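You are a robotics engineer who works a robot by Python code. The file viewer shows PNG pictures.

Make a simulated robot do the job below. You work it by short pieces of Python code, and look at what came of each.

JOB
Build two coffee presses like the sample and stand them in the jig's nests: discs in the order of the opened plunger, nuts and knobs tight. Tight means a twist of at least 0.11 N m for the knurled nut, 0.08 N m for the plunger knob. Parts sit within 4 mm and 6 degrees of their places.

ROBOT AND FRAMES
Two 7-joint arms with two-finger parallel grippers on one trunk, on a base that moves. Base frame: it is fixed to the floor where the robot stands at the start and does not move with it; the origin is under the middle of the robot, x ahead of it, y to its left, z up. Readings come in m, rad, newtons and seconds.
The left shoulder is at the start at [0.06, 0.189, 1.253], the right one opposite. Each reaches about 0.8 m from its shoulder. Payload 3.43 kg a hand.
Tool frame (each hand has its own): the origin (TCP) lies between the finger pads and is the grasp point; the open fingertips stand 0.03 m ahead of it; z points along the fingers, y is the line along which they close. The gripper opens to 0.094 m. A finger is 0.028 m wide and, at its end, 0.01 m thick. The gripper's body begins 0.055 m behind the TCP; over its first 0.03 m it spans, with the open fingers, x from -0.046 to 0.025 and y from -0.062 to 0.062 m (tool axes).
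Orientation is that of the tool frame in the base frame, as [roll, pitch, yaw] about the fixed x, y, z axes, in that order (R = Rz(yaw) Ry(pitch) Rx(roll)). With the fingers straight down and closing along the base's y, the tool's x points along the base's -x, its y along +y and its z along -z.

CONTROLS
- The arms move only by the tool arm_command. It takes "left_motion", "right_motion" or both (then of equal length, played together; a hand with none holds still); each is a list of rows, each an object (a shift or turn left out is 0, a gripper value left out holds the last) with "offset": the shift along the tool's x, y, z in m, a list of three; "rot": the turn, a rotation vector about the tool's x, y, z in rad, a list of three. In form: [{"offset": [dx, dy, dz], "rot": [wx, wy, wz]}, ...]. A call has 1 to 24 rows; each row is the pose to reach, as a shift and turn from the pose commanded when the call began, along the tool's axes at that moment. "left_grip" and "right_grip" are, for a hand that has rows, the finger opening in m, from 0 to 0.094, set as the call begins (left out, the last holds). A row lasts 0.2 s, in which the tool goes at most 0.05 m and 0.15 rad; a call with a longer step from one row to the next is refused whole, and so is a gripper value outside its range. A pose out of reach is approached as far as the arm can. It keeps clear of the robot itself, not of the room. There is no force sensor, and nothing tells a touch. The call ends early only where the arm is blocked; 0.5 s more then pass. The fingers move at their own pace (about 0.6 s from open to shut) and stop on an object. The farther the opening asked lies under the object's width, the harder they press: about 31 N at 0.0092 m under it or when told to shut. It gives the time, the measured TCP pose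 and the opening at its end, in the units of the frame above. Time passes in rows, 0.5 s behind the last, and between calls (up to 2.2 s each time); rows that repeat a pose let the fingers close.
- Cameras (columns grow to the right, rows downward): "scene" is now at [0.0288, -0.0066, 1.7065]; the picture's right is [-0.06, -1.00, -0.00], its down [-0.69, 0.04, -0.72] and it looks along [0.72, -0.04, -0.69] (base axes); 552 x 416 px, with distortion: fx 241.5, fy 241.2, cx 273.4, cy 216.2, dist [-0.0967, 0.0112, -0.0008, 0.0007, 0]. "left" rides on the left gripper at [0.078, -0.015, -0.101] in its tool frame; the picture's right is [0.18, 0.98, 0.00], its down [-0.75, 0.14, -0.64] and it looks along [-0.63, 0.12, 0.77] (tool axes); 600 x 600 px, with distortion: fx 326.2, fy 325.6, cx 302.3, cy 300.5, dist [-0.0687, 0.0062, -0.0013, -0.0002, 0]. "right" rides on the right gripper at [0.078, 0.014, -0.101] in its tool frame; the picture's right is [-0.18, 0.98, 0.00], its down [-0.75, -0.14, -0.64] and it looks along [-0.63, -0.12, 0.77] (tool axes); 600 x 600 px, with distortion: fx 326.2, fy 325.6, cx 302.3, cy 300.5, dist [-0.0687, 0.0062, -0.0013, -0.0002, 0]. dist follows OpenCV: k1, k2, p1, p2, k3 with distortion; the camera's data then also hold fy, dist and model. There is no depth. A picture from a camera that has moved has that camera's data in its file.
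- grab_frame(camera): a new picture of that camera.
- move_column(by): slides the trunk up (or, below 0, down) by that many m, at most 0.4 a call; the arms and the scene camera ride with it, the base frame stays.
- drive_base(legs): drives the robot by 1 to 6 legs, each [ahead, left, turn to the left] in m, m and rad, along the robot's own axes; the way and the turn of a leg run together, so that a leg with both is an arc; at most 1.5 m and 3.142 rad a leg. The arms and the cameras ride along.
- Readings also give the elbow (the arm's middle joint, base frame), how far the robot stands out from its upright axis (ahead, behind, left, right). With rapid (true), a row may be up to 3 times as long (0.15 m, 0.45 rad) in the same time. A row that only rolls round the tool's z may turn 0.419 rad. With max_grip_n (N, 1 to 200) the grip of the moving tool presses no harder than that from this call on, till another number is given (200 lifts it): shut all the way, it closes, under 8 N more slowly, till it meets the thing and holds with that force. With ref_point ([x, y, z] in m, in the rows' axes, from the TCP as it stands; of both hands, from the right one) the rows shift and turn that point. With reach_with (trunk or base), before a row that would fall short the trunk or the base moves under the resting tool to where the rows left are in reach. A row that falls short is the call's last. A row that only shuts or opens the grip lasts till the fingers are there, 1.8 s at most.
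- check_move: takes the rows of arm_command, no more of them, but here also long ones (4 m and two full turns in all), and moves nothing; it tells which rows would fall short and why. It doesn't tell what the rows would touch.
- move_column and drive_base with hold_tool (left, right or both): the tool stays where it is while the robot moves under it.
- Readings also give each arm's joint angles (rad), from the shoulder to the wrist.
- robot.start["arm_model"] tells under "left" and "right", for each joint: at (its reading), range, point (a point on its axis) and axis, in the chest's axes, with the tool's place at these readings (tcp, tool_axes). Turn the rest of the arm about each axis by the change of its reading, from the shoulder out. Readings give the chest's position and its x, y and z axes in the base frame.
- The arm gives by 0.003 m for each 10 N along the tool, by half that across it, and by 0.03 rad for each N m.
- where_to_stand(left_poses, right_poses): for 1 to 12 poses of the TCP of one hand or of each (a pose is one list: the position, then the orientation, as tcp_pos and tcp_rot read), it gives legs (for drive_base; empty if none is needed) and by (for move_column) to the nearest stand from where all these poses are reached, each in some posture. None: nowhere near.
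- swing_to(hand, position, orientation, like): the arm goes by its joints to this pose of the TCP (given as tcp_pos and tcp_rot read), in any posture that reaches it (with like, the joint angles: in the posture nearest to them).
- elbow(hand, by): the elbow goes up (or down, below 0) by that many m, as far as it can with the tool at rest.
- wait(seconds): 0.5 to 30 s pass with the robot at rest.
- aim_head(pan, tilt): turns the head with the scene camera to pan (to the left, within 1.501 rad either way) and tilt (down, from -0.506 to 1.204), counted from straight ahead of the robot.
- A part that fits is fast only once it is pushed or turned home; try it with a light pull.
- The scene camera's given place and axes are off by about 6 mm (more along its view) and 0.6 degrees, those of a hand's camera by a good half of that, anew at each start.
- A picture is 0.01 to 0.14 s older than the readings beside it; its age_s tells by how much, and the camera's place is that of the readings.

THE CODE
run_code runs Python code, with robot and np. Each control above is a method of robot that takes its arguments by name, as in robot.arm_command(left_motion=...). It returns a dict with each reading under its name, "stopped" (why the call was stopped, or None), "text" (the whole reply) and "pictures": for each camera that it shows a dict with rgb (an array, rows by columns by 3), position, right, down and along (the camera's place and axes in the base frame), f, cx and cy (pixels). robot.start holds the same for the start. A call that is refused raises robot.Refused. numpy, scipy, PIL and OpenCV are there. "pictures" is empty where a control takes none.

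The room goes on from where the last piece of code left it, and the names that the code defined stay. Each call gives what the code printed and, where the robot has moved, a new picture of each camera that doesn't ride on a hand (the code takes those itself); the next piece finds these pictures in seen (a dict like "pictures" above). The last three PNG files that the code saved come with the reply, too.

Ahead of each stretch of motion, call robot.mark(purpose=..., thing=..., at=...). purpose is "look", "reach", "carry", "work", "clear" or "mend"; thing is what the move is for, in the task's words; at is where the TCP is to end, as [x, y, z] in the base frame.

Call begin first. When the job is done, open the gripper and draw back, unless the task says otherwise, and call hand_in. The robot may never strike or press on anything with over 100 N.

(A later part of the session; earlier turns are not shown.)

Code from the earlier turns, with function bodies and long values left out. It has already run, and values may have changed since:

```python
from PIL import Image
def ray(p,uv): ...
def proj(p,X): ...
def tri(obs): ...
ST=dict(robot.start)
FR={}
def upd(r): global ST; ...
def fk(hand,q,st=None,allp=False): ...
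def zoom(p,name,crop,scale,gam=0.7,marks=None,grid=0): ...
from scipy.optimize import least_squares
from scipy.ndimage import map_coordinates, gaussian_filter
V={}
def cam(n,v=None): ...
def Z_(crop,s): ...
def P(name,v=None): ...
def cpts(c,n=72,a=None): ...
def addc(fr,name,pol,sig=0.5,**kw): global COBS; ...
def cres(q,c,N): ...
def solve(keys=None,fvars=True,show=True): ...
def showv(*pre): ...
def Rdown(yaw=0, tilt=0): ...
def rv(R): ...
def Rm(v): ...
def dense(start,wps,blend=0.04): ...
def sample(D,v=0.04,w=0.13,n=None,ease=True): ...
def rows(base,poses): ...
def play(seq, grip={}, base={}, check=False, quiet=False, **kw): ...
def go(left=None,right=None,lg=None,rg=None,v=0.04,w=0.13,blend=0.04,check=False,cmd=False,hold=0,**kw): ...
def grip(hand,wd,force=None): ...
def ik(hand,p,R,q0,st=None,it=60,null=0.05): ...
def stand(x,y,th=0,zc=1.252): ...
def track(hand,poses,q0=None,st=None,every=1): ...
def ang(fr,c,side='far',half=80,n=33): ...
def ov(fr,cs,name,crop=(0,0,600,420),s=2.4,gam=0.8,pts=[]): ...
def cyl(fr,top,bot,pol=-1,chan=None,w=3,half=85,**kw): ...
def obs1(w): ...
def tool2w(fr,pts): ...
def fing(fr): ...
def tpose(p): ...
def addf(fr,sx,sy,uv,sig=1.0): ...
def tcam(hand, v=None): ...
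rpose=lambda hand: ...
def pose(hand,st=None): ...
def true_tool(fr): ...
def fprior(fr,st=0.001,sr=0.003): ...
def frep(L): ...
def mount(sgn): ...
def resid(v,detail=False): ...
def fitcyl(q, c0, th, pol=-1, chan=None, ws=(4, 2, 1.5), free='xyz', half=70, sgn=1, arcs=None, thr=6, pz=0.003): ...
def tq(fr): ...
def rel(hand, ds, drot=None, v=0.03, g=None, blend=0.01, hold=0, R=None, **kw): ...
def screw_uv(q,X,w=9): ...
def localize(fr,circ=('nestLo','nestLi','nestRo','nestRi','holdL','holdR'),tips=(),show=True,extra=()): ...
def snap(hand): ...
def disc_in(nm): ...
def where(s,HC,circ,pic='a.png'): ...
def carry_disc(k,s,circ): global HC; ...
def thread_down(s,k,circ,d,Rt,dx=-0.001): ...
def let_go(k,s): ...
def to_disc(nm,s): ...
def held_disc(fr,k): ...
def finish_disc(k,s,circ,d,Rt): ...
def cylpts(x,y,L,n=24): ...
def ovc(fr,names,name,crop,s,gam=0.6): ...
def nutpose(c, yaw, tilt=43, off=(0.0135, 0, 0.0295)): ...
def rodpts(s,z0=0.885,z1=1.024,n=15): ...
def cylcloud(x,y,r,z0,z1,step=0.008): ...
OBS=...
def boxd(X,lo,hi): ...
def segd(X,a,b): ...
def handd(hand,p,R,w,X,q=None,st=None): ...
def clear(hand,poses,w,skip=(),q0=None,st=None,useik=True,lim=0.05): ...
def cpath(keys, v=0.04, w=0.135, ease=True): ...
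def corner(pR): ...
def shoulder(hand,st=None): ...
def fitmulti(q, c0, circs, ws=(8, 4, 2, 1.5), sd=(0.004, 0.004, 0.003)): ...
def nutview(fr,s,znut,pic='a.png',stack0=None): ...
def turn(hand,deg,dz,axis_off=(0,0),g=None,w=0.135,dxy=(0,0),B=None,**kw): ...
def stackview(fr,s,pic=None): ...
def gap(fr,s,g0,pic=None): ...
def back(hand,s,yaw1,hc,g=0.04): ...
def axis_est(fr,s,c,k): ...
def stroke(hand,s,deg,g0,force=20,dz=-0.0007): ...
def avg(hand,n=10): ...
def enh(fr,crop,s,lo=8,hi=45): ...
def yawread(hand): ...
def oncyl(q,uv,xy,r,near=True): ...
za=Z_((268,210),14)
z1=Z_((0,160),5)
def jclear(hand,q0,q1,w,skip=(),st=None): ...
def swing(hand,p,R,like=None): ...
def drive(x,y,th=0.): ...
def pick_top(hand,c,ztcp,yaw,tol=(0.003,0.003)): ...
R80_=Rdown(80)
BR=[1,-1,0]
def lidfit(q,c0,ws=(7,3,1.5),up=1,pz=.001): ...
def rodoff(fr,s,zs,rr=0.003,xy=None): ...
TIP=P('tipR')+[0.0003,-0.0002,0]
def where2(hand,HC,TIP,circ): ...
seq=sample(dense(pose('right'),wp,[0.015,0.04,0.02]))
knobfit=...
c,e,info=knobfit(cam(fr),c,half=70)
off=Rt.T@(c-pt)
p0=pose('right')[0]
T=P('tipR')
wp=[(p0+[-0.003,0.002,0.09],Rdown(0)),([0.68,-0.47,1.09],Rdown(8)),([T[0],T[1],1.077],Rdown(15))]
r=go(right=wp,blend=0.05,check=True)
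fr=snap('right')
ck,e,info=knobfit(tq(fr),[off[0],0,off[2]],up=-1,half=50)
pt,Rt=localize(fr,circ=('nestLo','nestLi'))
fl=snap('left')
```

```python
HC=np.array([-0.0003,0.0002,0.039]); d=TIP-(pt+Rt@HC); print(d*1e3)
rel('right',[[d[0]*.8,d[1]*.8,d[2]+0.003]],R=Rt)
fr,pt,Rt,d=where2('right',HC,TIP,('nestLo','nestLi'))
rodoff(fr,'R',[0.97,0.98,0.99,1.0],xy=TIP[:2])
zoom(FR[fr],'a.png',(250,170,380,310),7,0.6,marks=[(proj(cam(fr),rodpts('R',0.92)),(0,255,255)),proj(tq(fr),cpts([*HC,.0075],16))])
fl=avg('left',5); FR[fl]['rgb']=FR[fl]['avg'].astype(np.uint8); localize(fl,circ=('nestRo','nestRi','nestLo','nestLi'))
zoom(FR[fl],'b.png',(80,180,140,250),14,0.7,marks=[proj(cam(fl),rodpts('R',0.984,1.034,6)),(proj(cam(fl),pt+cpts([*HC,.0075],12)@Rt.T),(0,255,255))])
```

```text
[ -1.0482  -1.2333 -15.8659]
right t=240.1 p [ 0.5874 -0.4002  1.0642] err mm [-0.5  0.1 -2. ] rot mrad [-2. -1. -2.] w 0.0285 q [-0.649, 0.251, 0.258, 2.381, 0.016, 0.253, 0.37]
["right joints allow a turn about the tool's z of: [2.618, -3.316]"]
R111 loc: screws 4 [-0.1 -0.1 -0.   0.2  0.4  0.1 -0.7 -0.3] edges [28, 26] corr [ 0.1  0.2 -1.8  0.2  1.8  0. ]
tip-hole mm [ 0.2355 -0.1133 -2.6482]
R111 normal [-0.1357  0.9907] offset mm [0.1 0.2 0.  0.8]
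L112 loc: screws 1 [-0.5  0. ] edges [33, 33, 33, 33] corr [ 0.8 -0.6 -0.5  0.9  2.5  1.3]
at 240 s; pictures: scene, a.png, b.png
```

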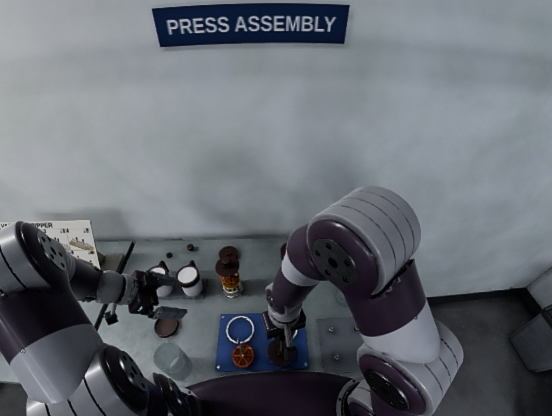

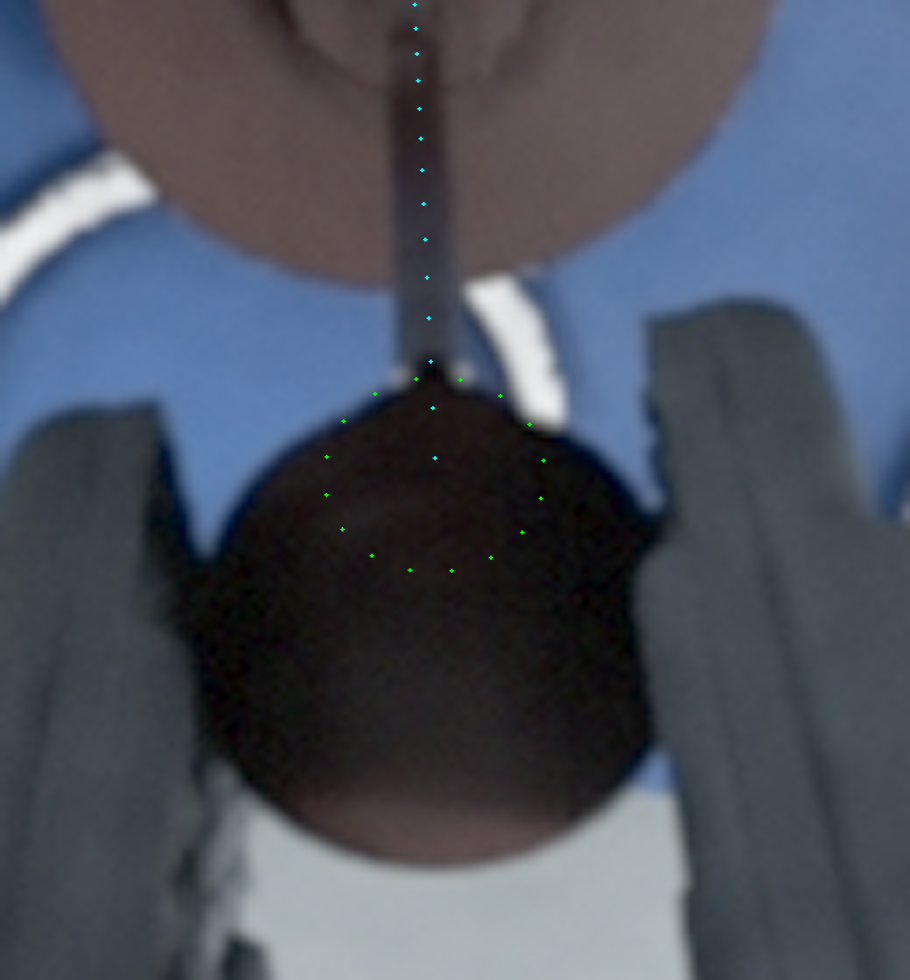

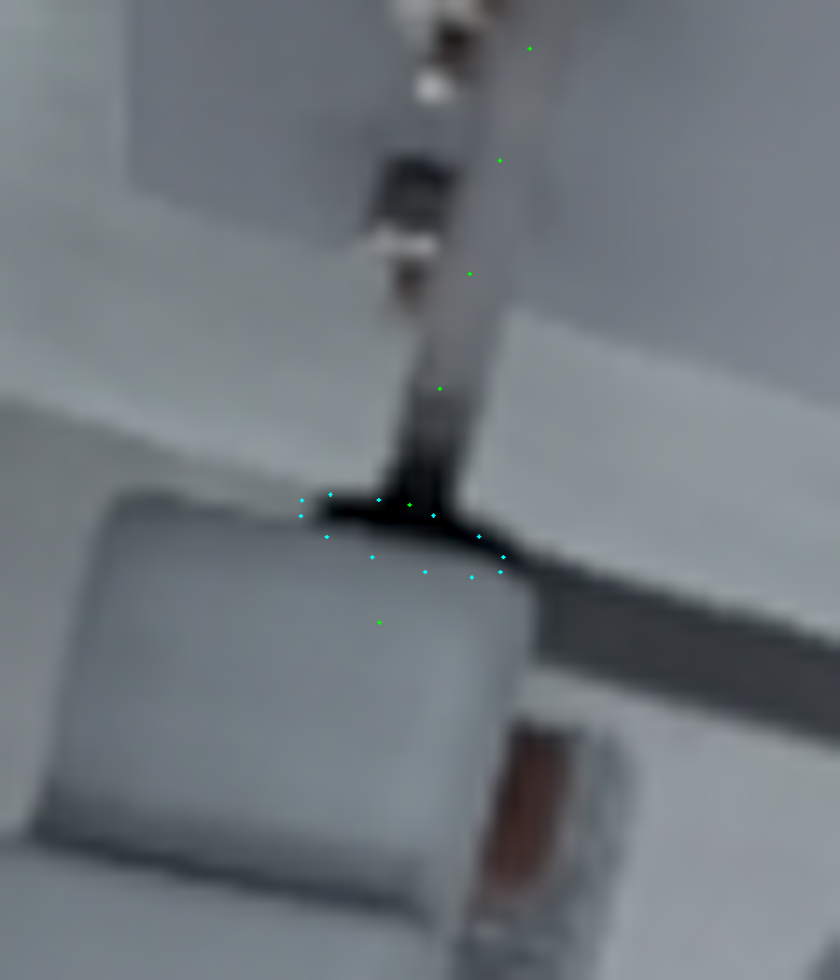

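```python
rel('right',[[-0.0009,0,-0.0015],[-0.0009,0,-0.0075]],v=0.005,R=Rt,blend=0.001)
fr,pt,Rt,d=where2('right',HC,TIP,('nestLo','nestLi')); c2,e,info=knobfit(tq(fr),ck,up=-1,half=50); print('shift',(c2-ck)*1e3,'tilt',rv(Rt@Rdown(15).T)*1e3)
rodoff(fr,'R',[0.97,0.98,0.99],xy=TIP[:2])
fl=avg('left',5); FR[fl]['rgb']=FR[fl]['avg'].astype(np.uint8); localize(fl,circ=('nestRo','nestRi','nestLo','nestLi'))
zoom(FR[fl],'b.png',(80,180,140,250),14,0.7,marks=[proj(cam(fl),rodpts('R',0.984,1.034,6)),(proj(cam(fl),pt+cpts([*HC,.0075],12)@Rt.T),(0,255,255))])
```

```text
right t=240.8 p [ 0.5875 -0.4002  1.0573] err mm [1.  0.  0.7] rot mrad [-2. -1. -1.] w 0.0285 q [-0.651, 0.267, 0.272, 2.375, 0.009, 0.229, 0.38]
["right joints allow a turn about the tool's z of: [2.618, -3.316]"]
R113 loc: screws 3 [ 0.  -0.2 -0.3 -0.1  0.1 -0. ] edges [28, 25] corr [-0.2  0.1 -2.3  1.4  2.2 -1.4]
tip-hole mm [0.739  0.2895 3.9359]
shift [ 0.073  -0.0478  0.0193] tilt [-1.0336  4.7015  1.1013]
R113 normal [-0.1385  0.9904] offset mm [-0.1 -0.2  0.5]
L114 loc: screws 1 [-0.4  0.1] edges [33, 33, 33, 33] corr [ 0.8 -0.6 -0.4  0.8  2.2  1.7]
at 241 s; pictures: scene, b.png
```

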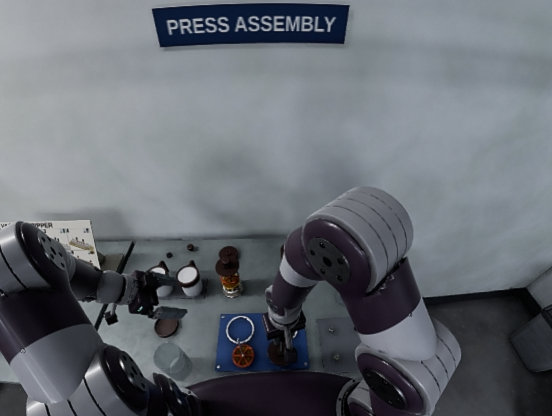

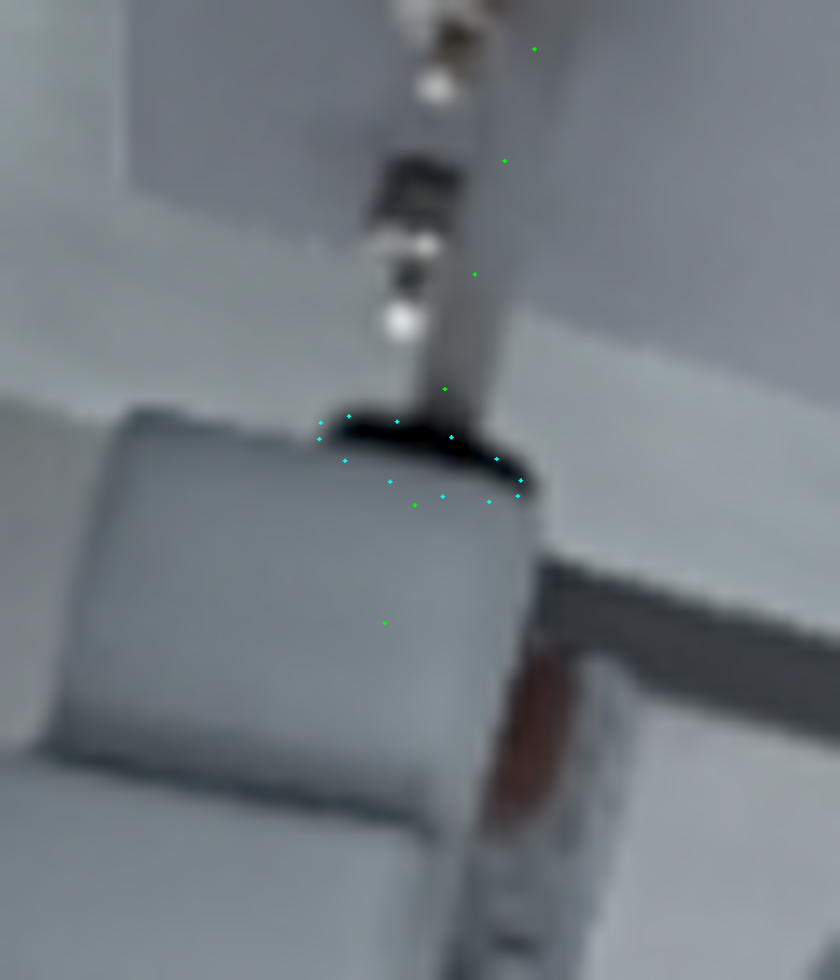

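```python
def roll(hand,ang,dz=0.,pre=0.,g=None,check=False,step=0.38,dxy=(0,0),**kw):
    n=int(np.ceil(abs(ang)/step+0.9)); wt=np.ones(n); wt[0]=.6; wt[-1]=.5; t=np.cumsum(wt)/wt.sum()
    rw=[dict(offset=[float(dxy[0]*x),float(dxy[1]*x),float(pre*min(1,(i+1)/2)+dz*x)],rot=[0,0,float(ang*x)]) for i,x in enumerate(t)]
    a={hand+'_motion':rw}
    if check: r=robot.check_move(**a); print(r['text']); return r
    if g is not None: a[hand+'_grip']=g
    r=upd(robot.arm_command(**a,**kw)); print(hand,'roll t=%.1f'%ST['time'],rpose(hand)[0],'w',ST[hand+'_gripper_width'],ST[hand+'_joint angles'],r['stopped']); return r
q7=ST['right_joint angles'][6]
r=roll('right',2.88-q7,dz=0.0005,pre=0.002,check=True)
assert 'every row' in r['text']
robot.mark(purpose='work',thing='plunger knob',at=[0.5865,-0.3995,1.054])
roll('right',2.88-q7,dz=0.0005,pre=0.002)
fr=snap('right'); pt,Rt=localize(fr,circ=('nestRo','nestRi')); print(pt)
fl=avg('left',5); FR[fl]['rgb']=FR[fl]['avg'].astype(np.uint8); localize(fl,circ=('nestRo','nestRi','nestLo','nestLi'))
zoom(FR[fl],'b.png',(60,160,160,270),9,0.7,marks=[proj(cam(fl),rodpts('R',0.984,1.044,7))])
zoom(FR[fr],'a.png',(100,40,520,380),2.5,0.6,marks=[(proj(cam(fr),rodpts('R',0.92)),(0,255,255))])
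```

```text
every row is in reach
right roll t=242.8 [ 0.5861 -0.3986  1.0591] w 0.0285 [-0.644, 0.257, 0.293, 2.361, 0.03, 0.23, 2.847] None
R115 loc: screws 1 [0.7 0.2] edges [32, 31] corr [-0.   0.3 -0.9  0.9  2.6  0.9]
[ 0.5872 -0.3993  1.0588]
L116 loc: screws 1 [-0.4 -0. ] edges [33, 33, 33, 33] corr [ 0.7 -0.7 -0.4  0.7  2.4  1.3]
at 243 s; pictures: scene, b.png, a.png
```

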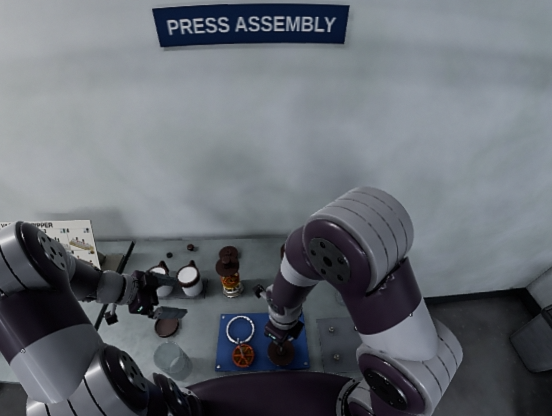

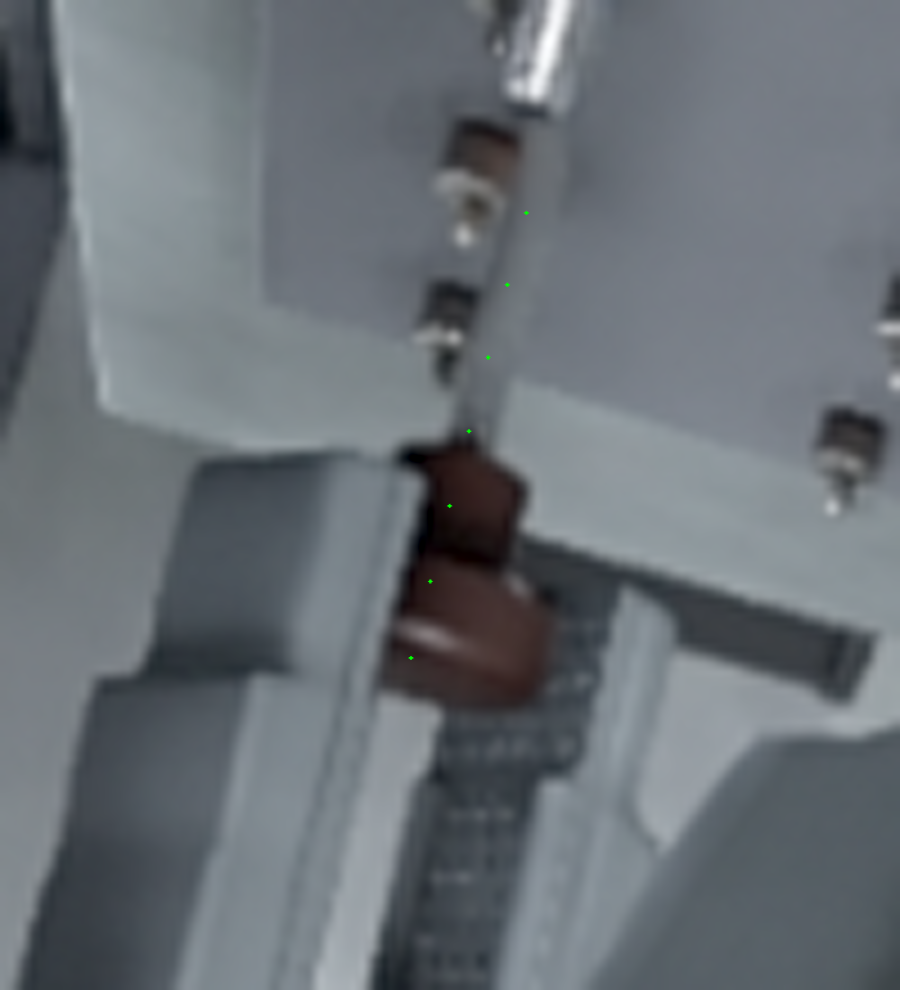

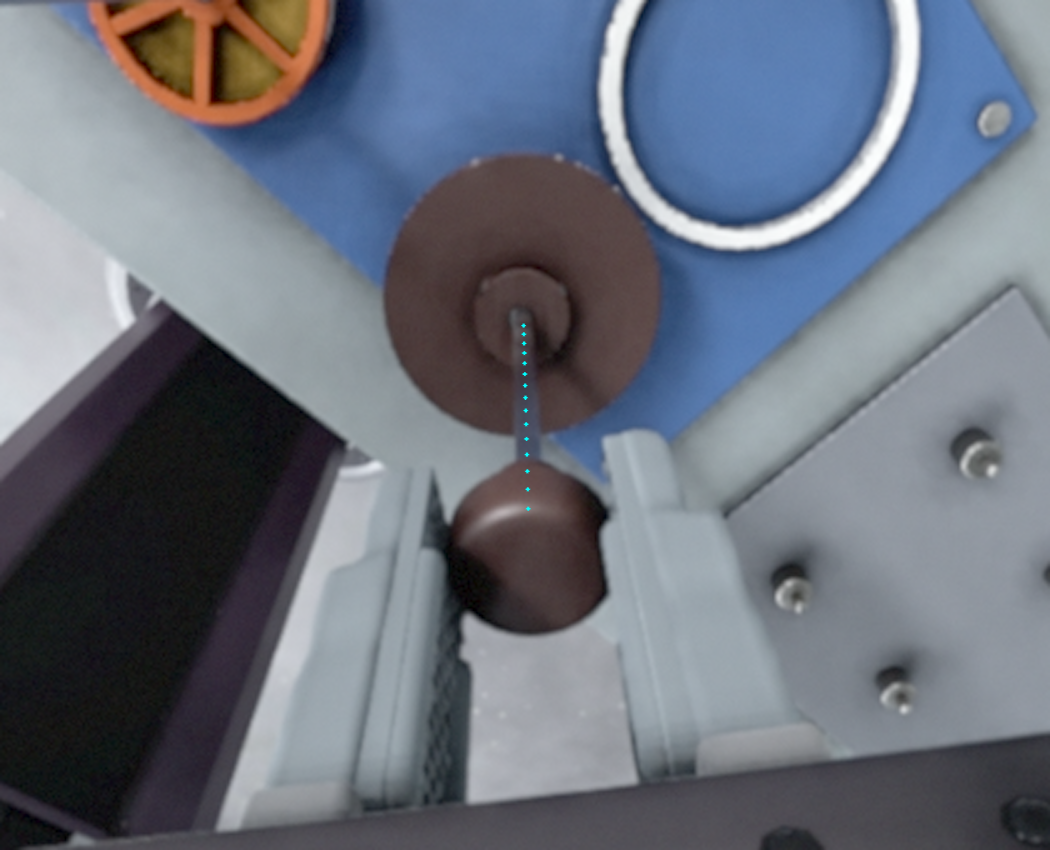

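```python
def knob_h(hand='left',crop=(80,190,140,250)):
    f=avg(hand,6); return f
def yawof(hand):
    R=rpose(hand)[1]; R2=pose(hand)[1]; R3=fk(hand,ST[hand+'_joint angles'])[1]
    return np.array([np.arctan2(-x[0,1],x[1,1]) for x in(R,R2,R3)])
KH=[]
def knob_open(hand,obs):
    y0=yawof(hand); q0=np.array(ST[hand+'_joint angles']); z0=rpose(hand)[0][2]
    grip(hand,0.042); print(' spring-back mrad',np.round((yawof(hand)-y0)*1e3,1),'dq',np.array(ST[hand+'_joint angles'])-q0,'sink mm %.1f'%((z0-rpose(hand)[0][2])*1e3))
    KH.append(knob_h(obs))
def knob_stroke(hand,obs,ztcp,force=20,ang=None):
    q7=ST[hand+'_joint angles'][6]; up=rpose(hand)[0][2]-ztcp
    roll(hand,-2.88-q7,dz=float(np.clip(up,-0.004,0.002)),step=0.41); assert not ST['stopped']
    grip(hand,0.0,force=force); assert 0.026<ST[hand+'_gripper_width']<0.031
    roll(hand,ang or 2.88-ST[hand+'_joint angles'][6],dz=0.0009,pre=0.001); assert not ST['stopped']
    knob_open(hand,obs)
knob_open('right','left')
r=roll('right',-5.72,check=True); assert 'every row' in r['text']
for i in range(2): knob_stroke('right','left',1.0585-0.0009*i)
def strip(L,crop,s): Image.fromarray(np.hstack([zoom(dict(rgb=FR[f]['avg']),None,crop,s,0.7) for f in L])).save('a.png')
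strip(KH,(90,195,130,250),11)
```

```text
right grip -> 0.0426 p [ 0.5866 -0.3991  1.056 ] None
 spring-back mrad [-0.   1.  -1.2] dq [-0.002  0.005  0.005  0.     0.    -0.008  0.003] sink mm 3.1
every row is in reach
right roll t=246.8 [ 0.5857 -0.3982  1.0591] w 0.0426 [-0.651, 0.223, 0.372, 2.316, 0.014, 0.237, -2.861] None
right grip -> 0.0286 p [ 0.5845 -0.3997  1.0592] None
right roll t=251.1 [ 0.5844 -0.3986  1.0582] w 0.0285 [-0.649, 0.234, 0.372, 2.32, 0.009, 0.216, 2.859] None
right grip -> 0.0424 p [ 0.5857 -0.3992  1.057 ] None
 spring-back mrad [-0.  -2.3 -0.1] dq [-0.005  0.003  0.002 -0.004 -0.004  0.     0.009] sink mm 1.3
right roll t=255.2 [ 0.5848 -0.3992  1.0577] w 0.0424 [-0.654, 0.194, 0.438, 2.281, -0.01, 0.23, -2.873] None
right grip -> 0.0285 p [ 0.5855 -0.3998  1.057 ] None
right roll t=260.0 [ 0.5868 -0.3995  1.0567] w 0.0285 [-0.648, 0.19, 0.454, 2.267, 0.009, 0.236, 2.85] None
right grip -> 0.0424 p [ 0.586  -0.4008  1.0561] None
 spring-back mrad [-0.  -0.2 -2. ] dq [ 0.     0.002  0.    -0.002  0.     0.     0.002] sink mm 0.6
at 261 s; pictures: scene, a.png
```

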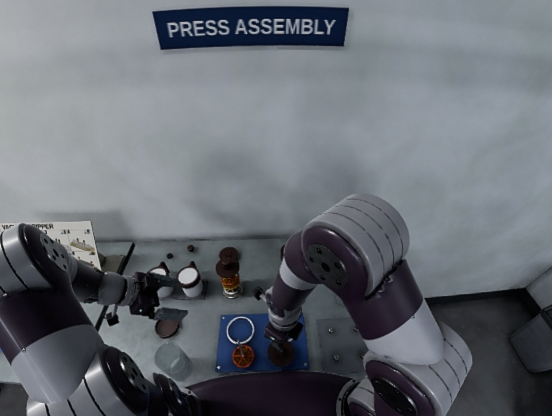

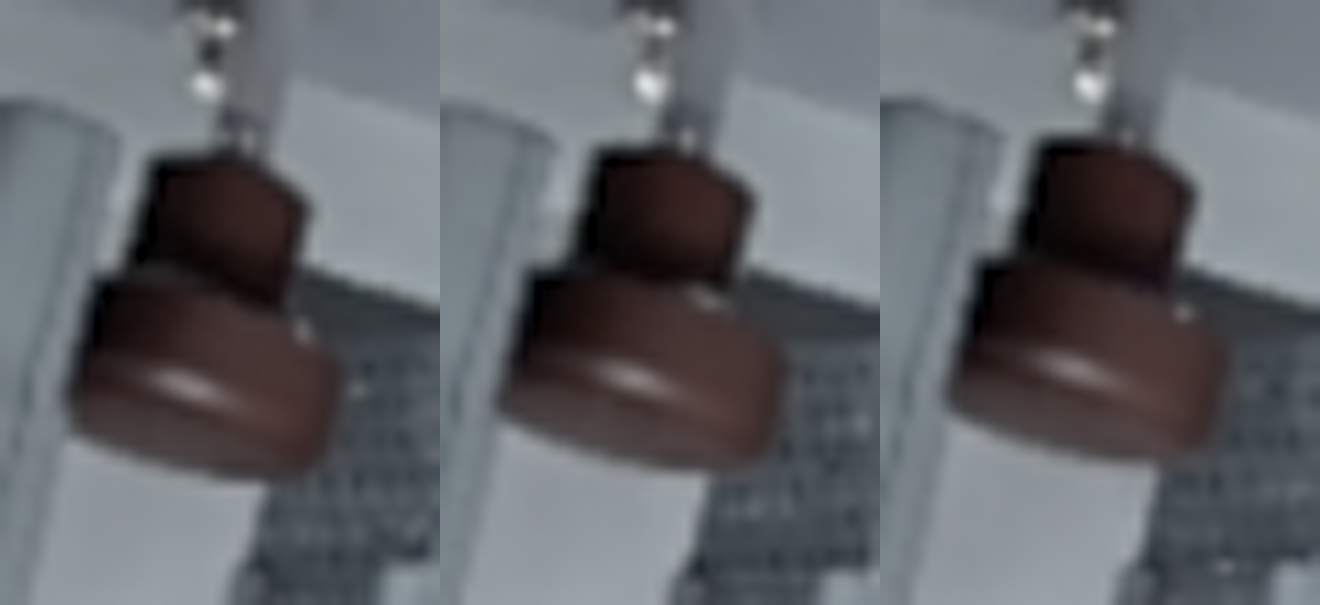

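```python
def shift(fa,fb,crop):
    x0,y0,x1,y1=crop; A=FR[fa]['avg'].mean(2).astype(np.float32); B=FR[fb]['avg'].mean(2).astype(np.float32)
    yy,xx=np.mgrid[y0:y1,x0:x1]; a=A[y0:y1,x0:x1]
    f=lambda p:(p[2]*map_coordinates(B,[yy+p[1],xx+p[0]],order=3,mode='nearest')+p[3]-a).ravel()
    return least_squares(f,[0,0,1,0],loss='soft_l1',f_scale=3,diff_step=None,x_scale=[1,1,.1,5],max_nfev=25).x[:2]
def sinks(L,ck_=(103,207,118,238),cb=(150,130,200,175)):
    for a,b in zip(L[:-1],L[1:]): print(a,b,'knob px',np.round(shift(a,b,ck_),2),'background px',np.round(shift(a,b,cb),2))
for i in range(2,4): knob_stroke('right','left',1.0585-0.0009*i)
sinks(KH); strip(KH[-3:],(90,195,130,250),11)
```

```text
right roll t=263.9 [ 0.5857 -0.3986  1.0562] w 0.0424 [-0.649, 0.157, 0.499, 2.243, 0.017, 0.244, -2.889] None
right grip -> 0.0289 p [ 0.5866 -0.3996  1.0567] None
right roll t=268.4 [ 0.5857 -0.3988  1.0562] w 0.0287 [-0.646, 0.157, 0.506, 2.241, 0.019, 0.236, 2.876] None
right grip -> 0.0423 p [ 0.585  -0.4019  1.054 ] None
 spring-back mrad [-0.  -0.4 -3.1] dq [-0.003  0.004  0.005 -0.002  0.    -0.006  0.006] sink mm 3.1
right roll t=272.6 [ 0.5861 -0.3992  1.0568] w 0.0423 [-0.648, 0.141, 0.543, 2.213, 0.012, 0.25, -2.876] None
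right grip -> 0.0285 p [ 0.5864 -0.4013  1.0572] None
right roll t=276.9 [ 0.5856 -0.397   1.0566] w 0.0286 [-0.654, 0.154, 0.532, 2.222, -0.002, 0.236, 2.864] None
right grip -> 0.0423 p [ 0.5856 -0.399   1.0546] None
 spring-back mrad [-6.  -8.3 -7.1] dq [ 0.001  0.001  0.002 -0.004 -0.001  0.     0.007] sink mm 0.4
L117 L118 knob px [ 0.4  -0.79] background px [ 0.04 -0.02]
L118 L119 knob px [ 0.12 -0.78] background px [ 0. -0.]
L119 L120 knob px [ 0.04 -0.86] background px [0. 0.]
L120 L121 knob px [ 0.22 -0.64] background px [0. 0.]
at 278 s; pictures: scene, a.png
```

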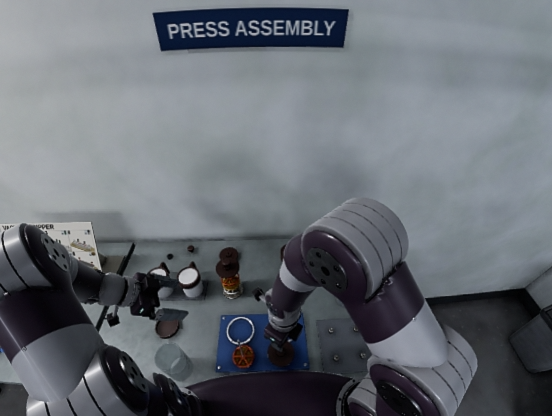

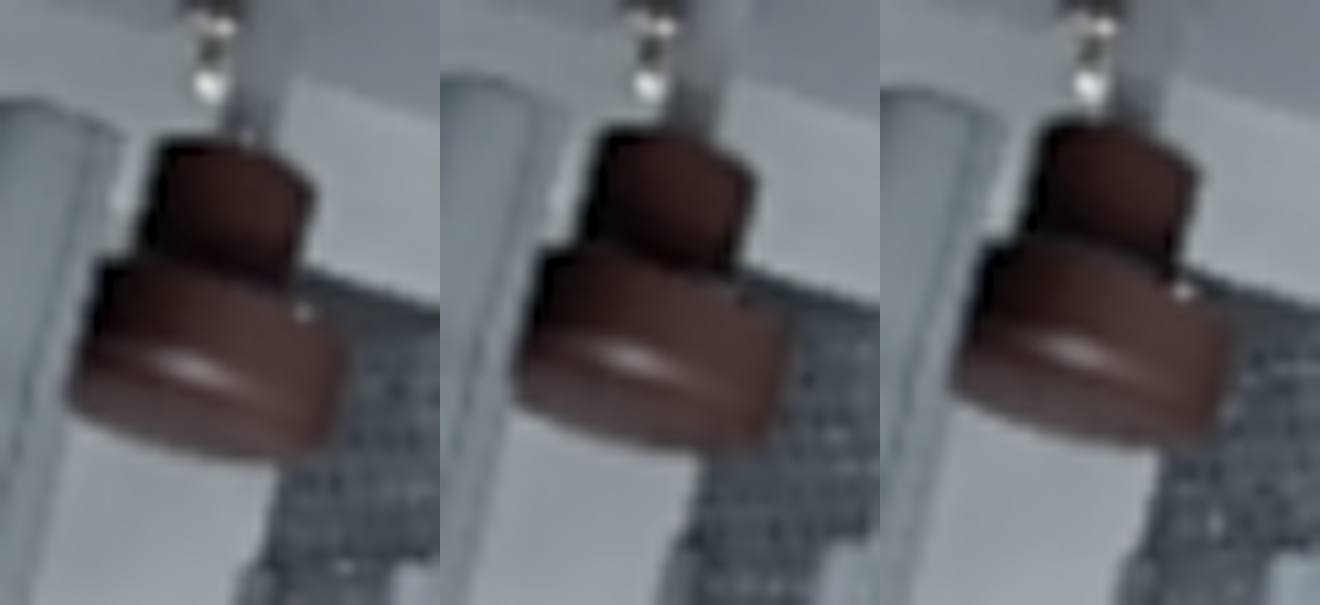

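```python
zb=Z_((0,260),6); GL=(V['glassL.x'],V['glassL.y']); GR=(V['glassR.x'],V['glassR.y'])
localize('R63',circ=('nestRo','nestRi','nestLo','nestLi'))
print('L 150',[round(oncyl(cam('R63'),zb(*xy),GL,.038)[1]) for xy in[(417,385),(260,390)]],'350',[round(oncyl(cam('R63'),zb(*xy),GL,.038)[1]) for xy in[(492,715),(273,738)]])
zb=Z_((400,0),5); print('L1 150',[round(oncyl(cam('L1'),zb(*xy),GL,.038)[1]) for xy in[(148,285),(153,423)]])
zb=Z_((0,225),5.5); print('sample 150',[round(oncyl(cam('R62'),zb(*xy),(0.904,-0.4603),.038)[1]) for xy in[(408,388),(277,392)]])
zb=Z_((230,0),3.6); print('R 150 start',oncyl(cam('R91'),zb(978,77),GR,.038,near=False),'350 start',oncyl(cam('R91'),zb(1163,137),GR,.038,near=False))
zb=Z_((0,0),2.2); print('sample handle',tri([(cam('R91'),zb(679,590)),(cam('S1'),za(488,428)),(cam('L1'),z1(222,716))]))
OBS['rodR']=np.vstack([cylcloud(0.5866,-0.3997,0.003,0.9,1.02,0.004),cylcloud(0.5866,-0.3997,0.0145,1.02,1.042,0.005)]); OBS.pop('knobR',None)
p0,R0_=pose('right')
wr=[(p0+[0,0,0.06],R0_),([0.61,-0.48,1.13],Rdown(-30)),([0.64,-0.57,1.12],Rdown(50,12)),([0.66,-0.63,1.10],Rdown(85,33))]
wl=[([0.60,-0.085,1.10],Rdown(-82,12)),([0.5623,-0.078,1.045],Rdown(-90))]
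clear('right',sample(dense(pose('right'),wr,0.03)),0.042); q=clear('left',sample(dense(pose('left'),wl,0.03)),0.094)
go(left=wl,right=wr,blend=0.03,check=True)
wl2=wl+[([0.5623,-0.078,0.94],Rdown(-90)),([0.5623,-0.078,0.98],Rdown(-90)),([0.70,-0.004,0.98],Rdown(-90)),([0.70,-0.004,0.94],Rdown(-90)),([0.70,-0.004,1.0],Rdown(-90)),([0.70,-0.27,1.02],Rdown(-150)),([0.677,-0.416,1.02],Rdown(-180)),([0.677,-0.416,0.95],Rdown(-180))]
clear('left',sample(dense(pose('left'),wl2,0.01)),0.08,skip=('glassL',)); go(left=wl2,blend=0.01,check=True)
```

```text
R63 loc: screws 0 [] edges [10, 12] corr [-0.6 -0.9 -0.5  2.1 -1.5  1.6]
L 150 [-80, -47] 350 [-93, -47]
L1 150 [-80, -46]
sample 150 [-174, -141]
R 150 start (array([ 0.7454, -0.6613,  0.8999]), np.float64(176.63811591924164)) 350 start (array([ 0.7467, -0.6532,  0.9578]), np.float64(164.23865518390286))
sample handle (array([ 0.923 , -0.5312,  0.9098]), [array([-0.2,  0.2]), array([0. , 0.2]), array([-0. ,  0.5])])
{'rodR': (0.007, 'finger', 0)} ik err 0.0000
 q min [-0.64 -0.07  0.33  1.98  0.    0.31 -2.66] max [0.64 0.33 0.49 2.39 0.72 0.87 2.86] end [ 0.64  0.33  0.41  1.98  0.65  0.87 -2.66]
{'glassL': (0.029, 'finger', 7)} ik err 0.0000
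 q min [ 0.48  0.01  0.49  2.02 -0.02  0.09 -2.56] max [ 0.67  0.06  0.65  2.35  0.87  0.86 -2.04] end [ 0.48  0.05  0.65  2.35 -0.02  0.09 -2.04]
check: 32 rows right hand would fall short: row 20, 21, 22, 23, 24 (row 20: joint 7 at its end (1 is at the shoulder); short by 0.006 m and 1.71 rad; another posture of the arm reaches the last pose; with reach_with the robot looks for a place from which the rows are in reach)
{'rodR': (0.03, 'body', 30), 'opened': (0.045, 'finger', 21), 'lidR': (0.041, 'finger', 30)} ik err 0.0000
 q min [-0.71  0.01  0.35  1.71 -0.04 -0.17 -2.56] max [ 0.67  0.78  0.88  2.38  0.86  0.86 -2.02] end [-0.71  0.78  0.37  1.71 -0.    0.28 -2.43]
check: 31 rows left hand would fall short: row 20, 21, 22, 23, 24 (row 20: the arm would meet the other arm; short by 0.02 m and 0.07 rad; the last pose is in reach with the trunk moved by -0.1 m; with reach_with the robot looks for a place from which the rows are in reach)
at 278 s; pictures: scene
```

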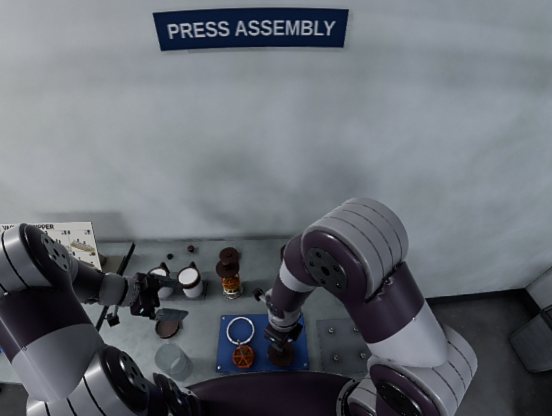

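```python
def rows(base,poses):
    out=[];prev=np.zeros(3)
    for p,R in poses:
        r_=rv(base[1].T@R); n=np.linalg.norm(r_)
        if n>1e-6:
            cand=[r_,r_*(1-2*np.pi/n)]; r_=min(cand,key=lambda x:np.linalg.norm(x-prev))
        prev=r_; out.append(dict(offset=[float(x) for x in base[1].T@(p-base[0])],rot=[float(x) for x in r_]))
    return out
r=go(left=wl,right=wr,blend=0.03,w=0.14,check=True)
assert 'every row' in r['text']
robot.mark(purpose='reach',thing='glass',at=[0.5623,-0.078,0.94])
go(left=wl,right=wr,blend=0.03,w=0.14)
fl=snap('left'); fr=snap('right')
def glassfit(q,c0,up=1,ws=(8,3,1.5),pz=0.0007,half=60):
    # c0: centre of the rim
    return fitmulti(q,c0,[(0,.038,'far',half,0,None,1.5),(0,.038,'near',half,0,None,1.5),(-0.138*up,.038,'near',80,0,None,1.5)],ws=ws,sd=(.004,.004,pz))
c,e,info=glassfit(cam(fl),[*GL,0.988],ws=(4,2,1.5)); print(c,info,true_tool(fl)[0])
zoom(FR[fl],'a.png',(150,60,480,380),3.3,0.9,marks=[e])
zoom(FR[fr],'b.png',(0,0,600,400),2,0.7)
```

```text
check: 30 rows every row is in reach
left t=285.4 p [ 0.5616 -0.0778  1.0449] err mm [-0.7  0.2 -0.1] rot mrad [-5. -2. -1.] w 0.0939 q [0.506, -0.045, 0.773, 2.267, 0.037, 0.147, -2.115]
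right t=285.4 p [ 0.6586 -0.6314  1.0991] err mm [-1.4 -1.4 -0.9] rot mrad [ 5. -1. -3.] w 0.0423 q [0.639, 0.077, 0.822, 1.723, 0.614, 0.948, -2.594]
["left joints allow a turn about the tool's z of: [0.873, -1.92]", "right joints allow a turn about the tool's z of: [5.585, -0.349]"]
[ 0.5593 -0.0778  0.9869] [(29, -0.09), (29, -0.09), (30, 0.22)] [ 0.5616 -0.0778  1.0449]
at 285 s; pictures: scene, a.png, b.png
```

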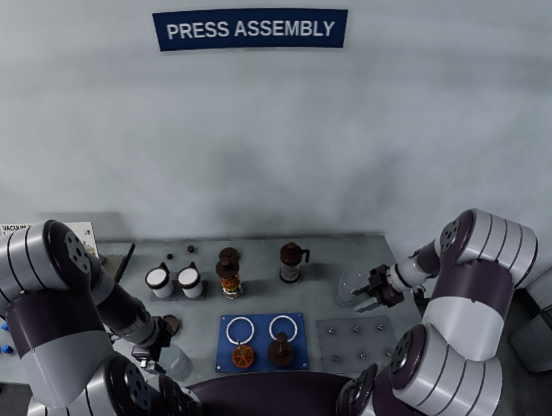

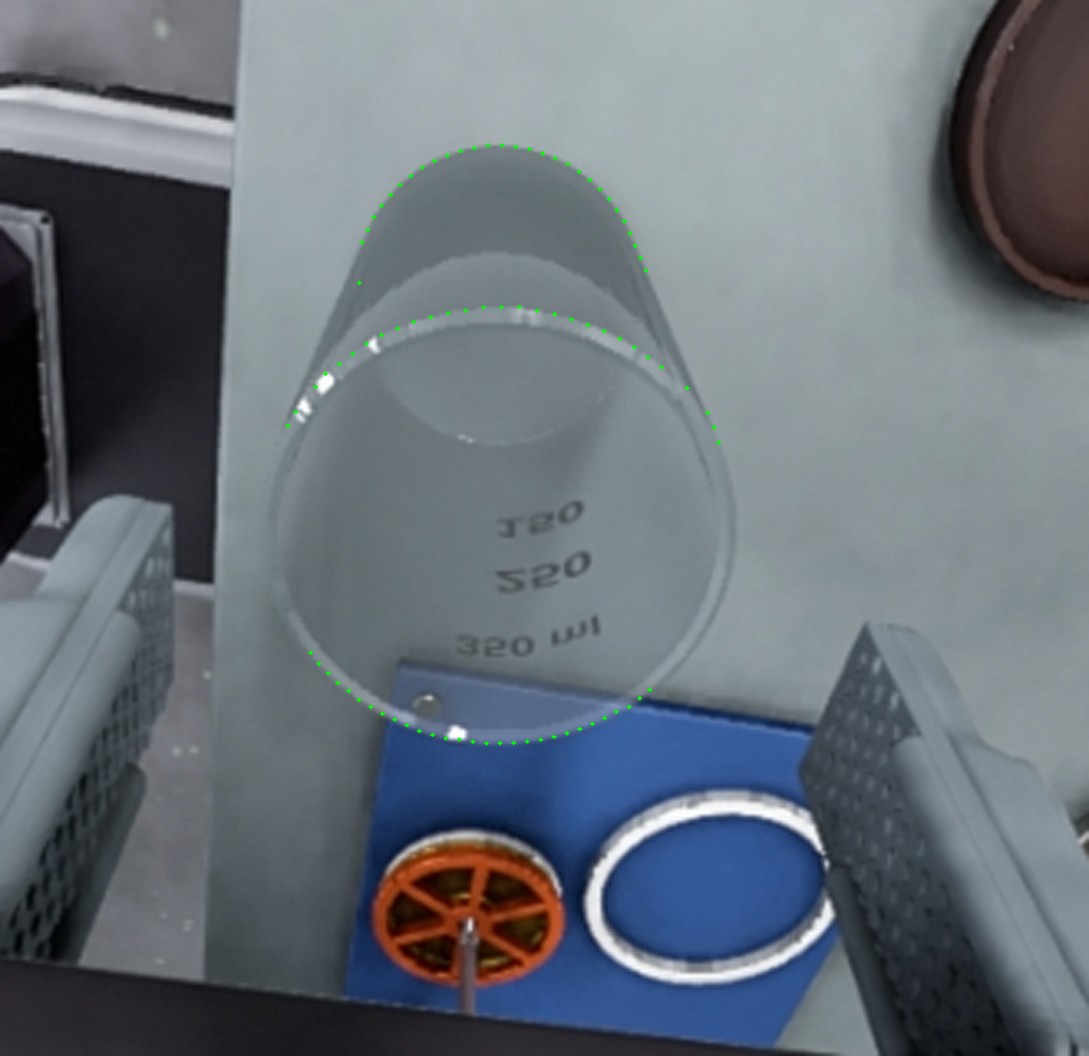

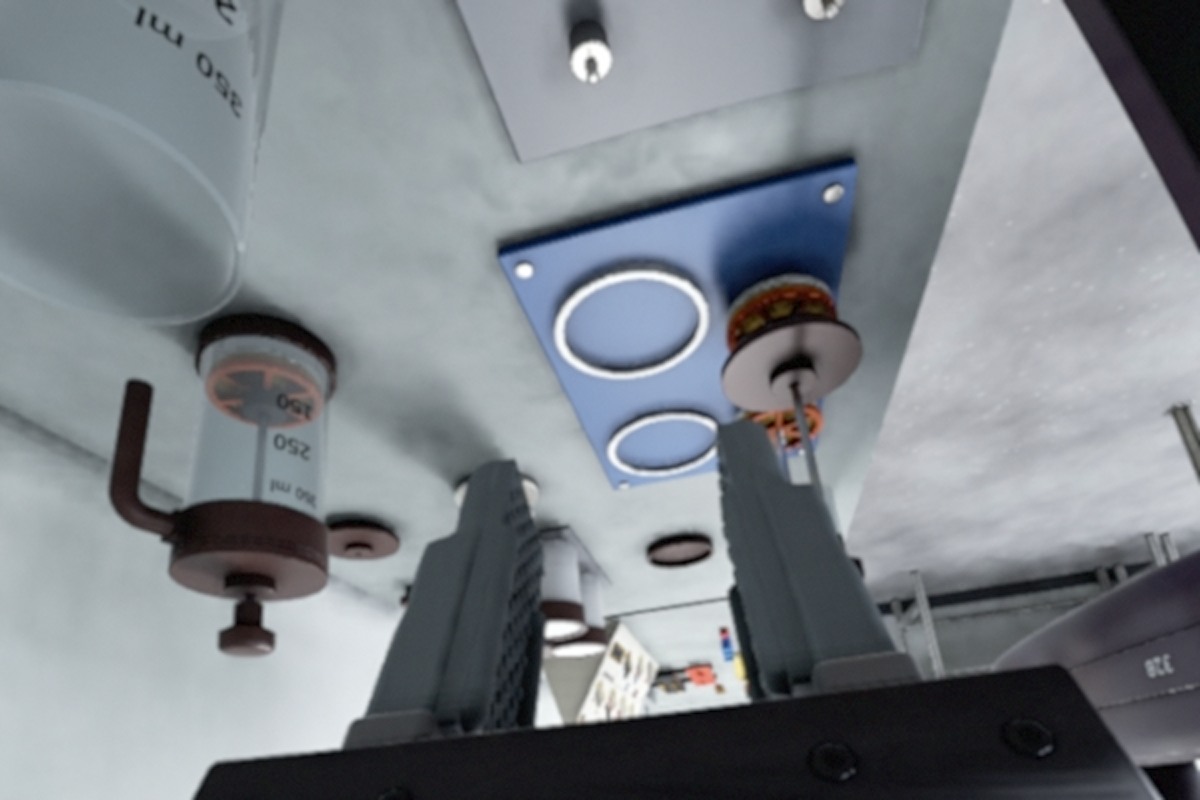

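```python
q=cam(fr)
for uv in[(600,275),(550,305),(500,333),(600,382)]:
    d=ray(q,uv); print(uv,[np.round(q['position']+d*(y-q['position'][1])/d[1],3) for y in(-0.55,-0.45,-0.36,-0.2)])
pt,Rt=true_tool(fl); d=np.array([c[0],c[1],c[2]-0.047])-pt
r=rel('left',[[d[0],d[1],-0.025],d],drot=rv(Rdown(-90)@Rt.T),R=Rt,check=True); assert 'every row' in r['text']
rel('left',[[d[0],d[1],-0.025],d],drot=rv(Rdown(-90)@Rt.T),R=Rt,v=0.025)
fl=snap('left'); pt,Rt=true_tool(fl)
cg,e,info=fitmulti(cam(fl),[c[0],c[1],0.85],[(0,.038,'near',85,0,None,1.5)],ws=(6,3,1.5),sd=(.004,.004,.0002)); print('bottom in tool',Rt.T@(cg-pt)*1e3,info)
zoom(FR[fl],'a.png',(100,60,600,400),2.5,0.9,marks=[e,(proj(cam(fl),cpts('baseL',36)),(255,255,0))])
```

```text
(600, 275) [array([ 0.508, -0.55 ,  1.092]), array([ 0.443, -0.45 ,  1.068]), array([ 0.384, -0.36 ,  1.046]), array([ 0.279, -0.2  ,  1.007])]
(550, 305) [array([ 0.539, -0.55 ,  1.105]), array([ 0.49 , -0.45 ,  1.087]), array([ 0.445, -0.36 ,  1.071]), array([ 0.365, -0.2  ,  1.042])]
(500, 333) [array([ 0.57 , -0.55 ,  1.116]), array([ 0.535, -0.45 ,  1.104]), array([ 0.504, -0.36 ,  1.093]), array([ 0.449, -0.2  ,  1.074])]
(600, 382) [array([ 0.526, -0.55 ,  1.149]), array([ 0.47 , -0.45 ,  1.154]), array([ 0.419, -0.36 ,  1.158]), array([ 0.329, -0.2  ,  1.165])]
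check: 5 rows every row is in reach
left t=287.9 p [ 0.5598 -0.0787  0.9377] err mm [ 0.5 -0.9 -2.2] rot mrad [ 5. -1.  0.] w 0.0939 q [0.503, 0.223, 1.091, 1.965, 0.017, -0.141, -2.093]
["left joints allow a turn about the tool's z of: [3.665, -6.283]"]
bottom in tool [ 0.6295 -0.1185 87.7295] [(30, -0.03)]
at 288 s; pictures: scene, a.png
```

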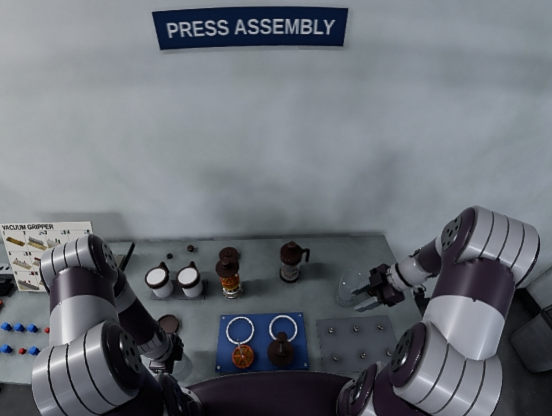

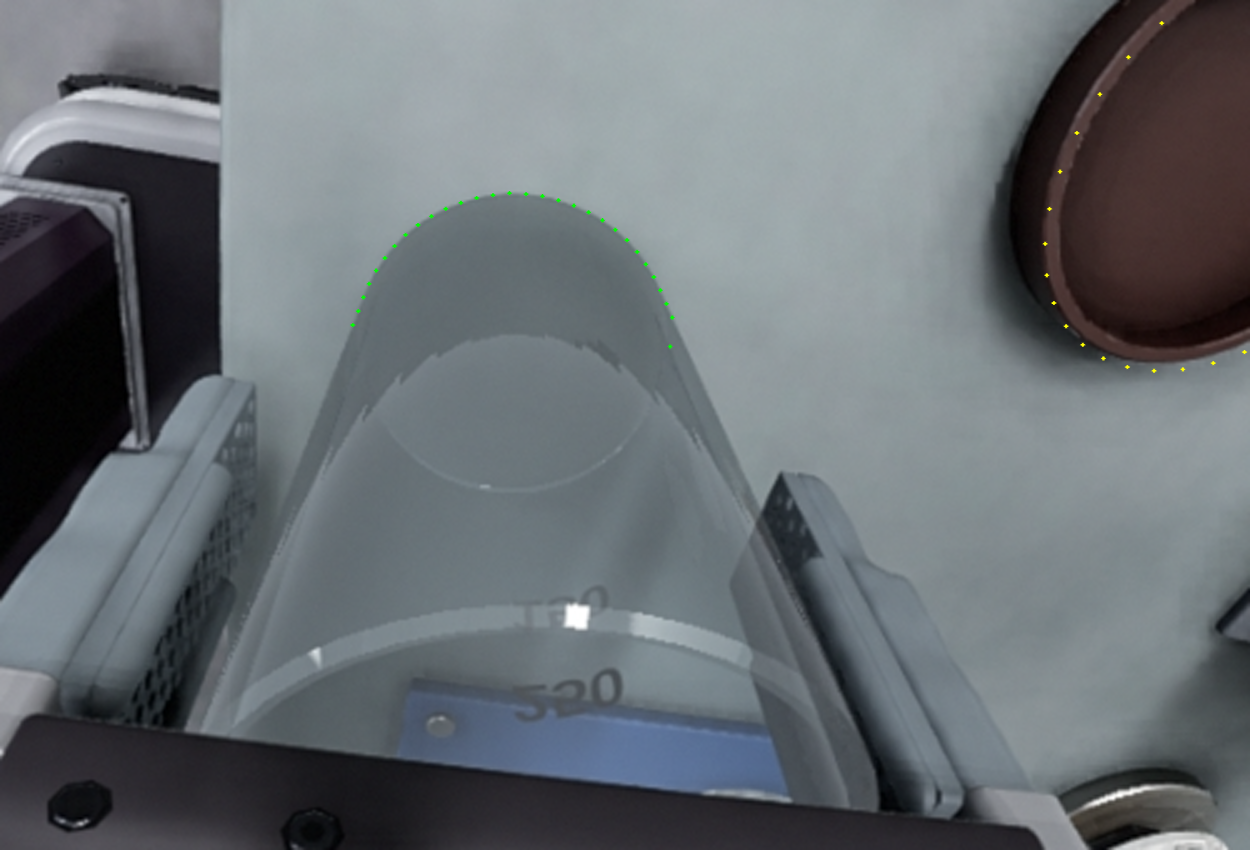

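```python
grip('left',0.0,force=31)
robot.mark(purpose='carry',thing='glass',at=[0.70,-0.004,0.943])
p0=pose('left')[0]; RL=Rdown(-90)
go(left=[(p0+[0,0,0.04],RL),([0.70,-0.005,0.985],RL),([0.70,-0.005,0.963],RL)],blend=0.02)
fl=snap('left'); pt,Rt=true_tool(fl)
def gbottom(fr,c0=(0.0006,0,0.0877),half=85,ws=(4,2,1.5)):
    return fitmulti(tq(fr),c0,[(0,.038,'near',half,0,None,1.0)],ws=ws,sd=(.002,.002,.0001))
GB,e,info=gbottom(fl); print(GB,info)
def basefit(q,c0,ws=(8,4,2,1.5)):
    return fitmulti(q,c0,[(0,.0417,'near',100,1,None,2)],ws=ws,sd=(.004,.004,.0002))
cb,e2,info=basefit(cam(fl),[0.701,-0.004,0.85]); print(cb,info,'glass bottom',pt+Rt@GB)
zoom(FR[fl],'a.png',(200,100,420,300),5.5,0.7,marks=[e,(e2,(255,255,0)),(proj(cam(fl),cpts([cb[0],cb[1],0.864,.0417],48)),(0,255,255))])
```

```text
left grip -> 0.0773 p [ 0.5613 -0.0784  0.9389] None
left t=290.8 p [ 0.6988 -0.0057  0.9602] err mm [-1.2 -0.7 -2.8] rot mrad [ 4.  1. -1.] w 0.0773 q [0.496, 0.532, 0.691, 1.628, -0.01, 0.286, -2.056]
["left joints allow a turn about the tool's z of: [0.873, -5.061]"]
[ 0.0008 -0.0002  0.0877] [(30, -0.0)]
[ 0.699  -0.0018  0.85  ] [(25, -0.02)] glass bottom [ 0.6985 -0.0045  0.8725]
at 291 s; pictures: scene, a.png
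```

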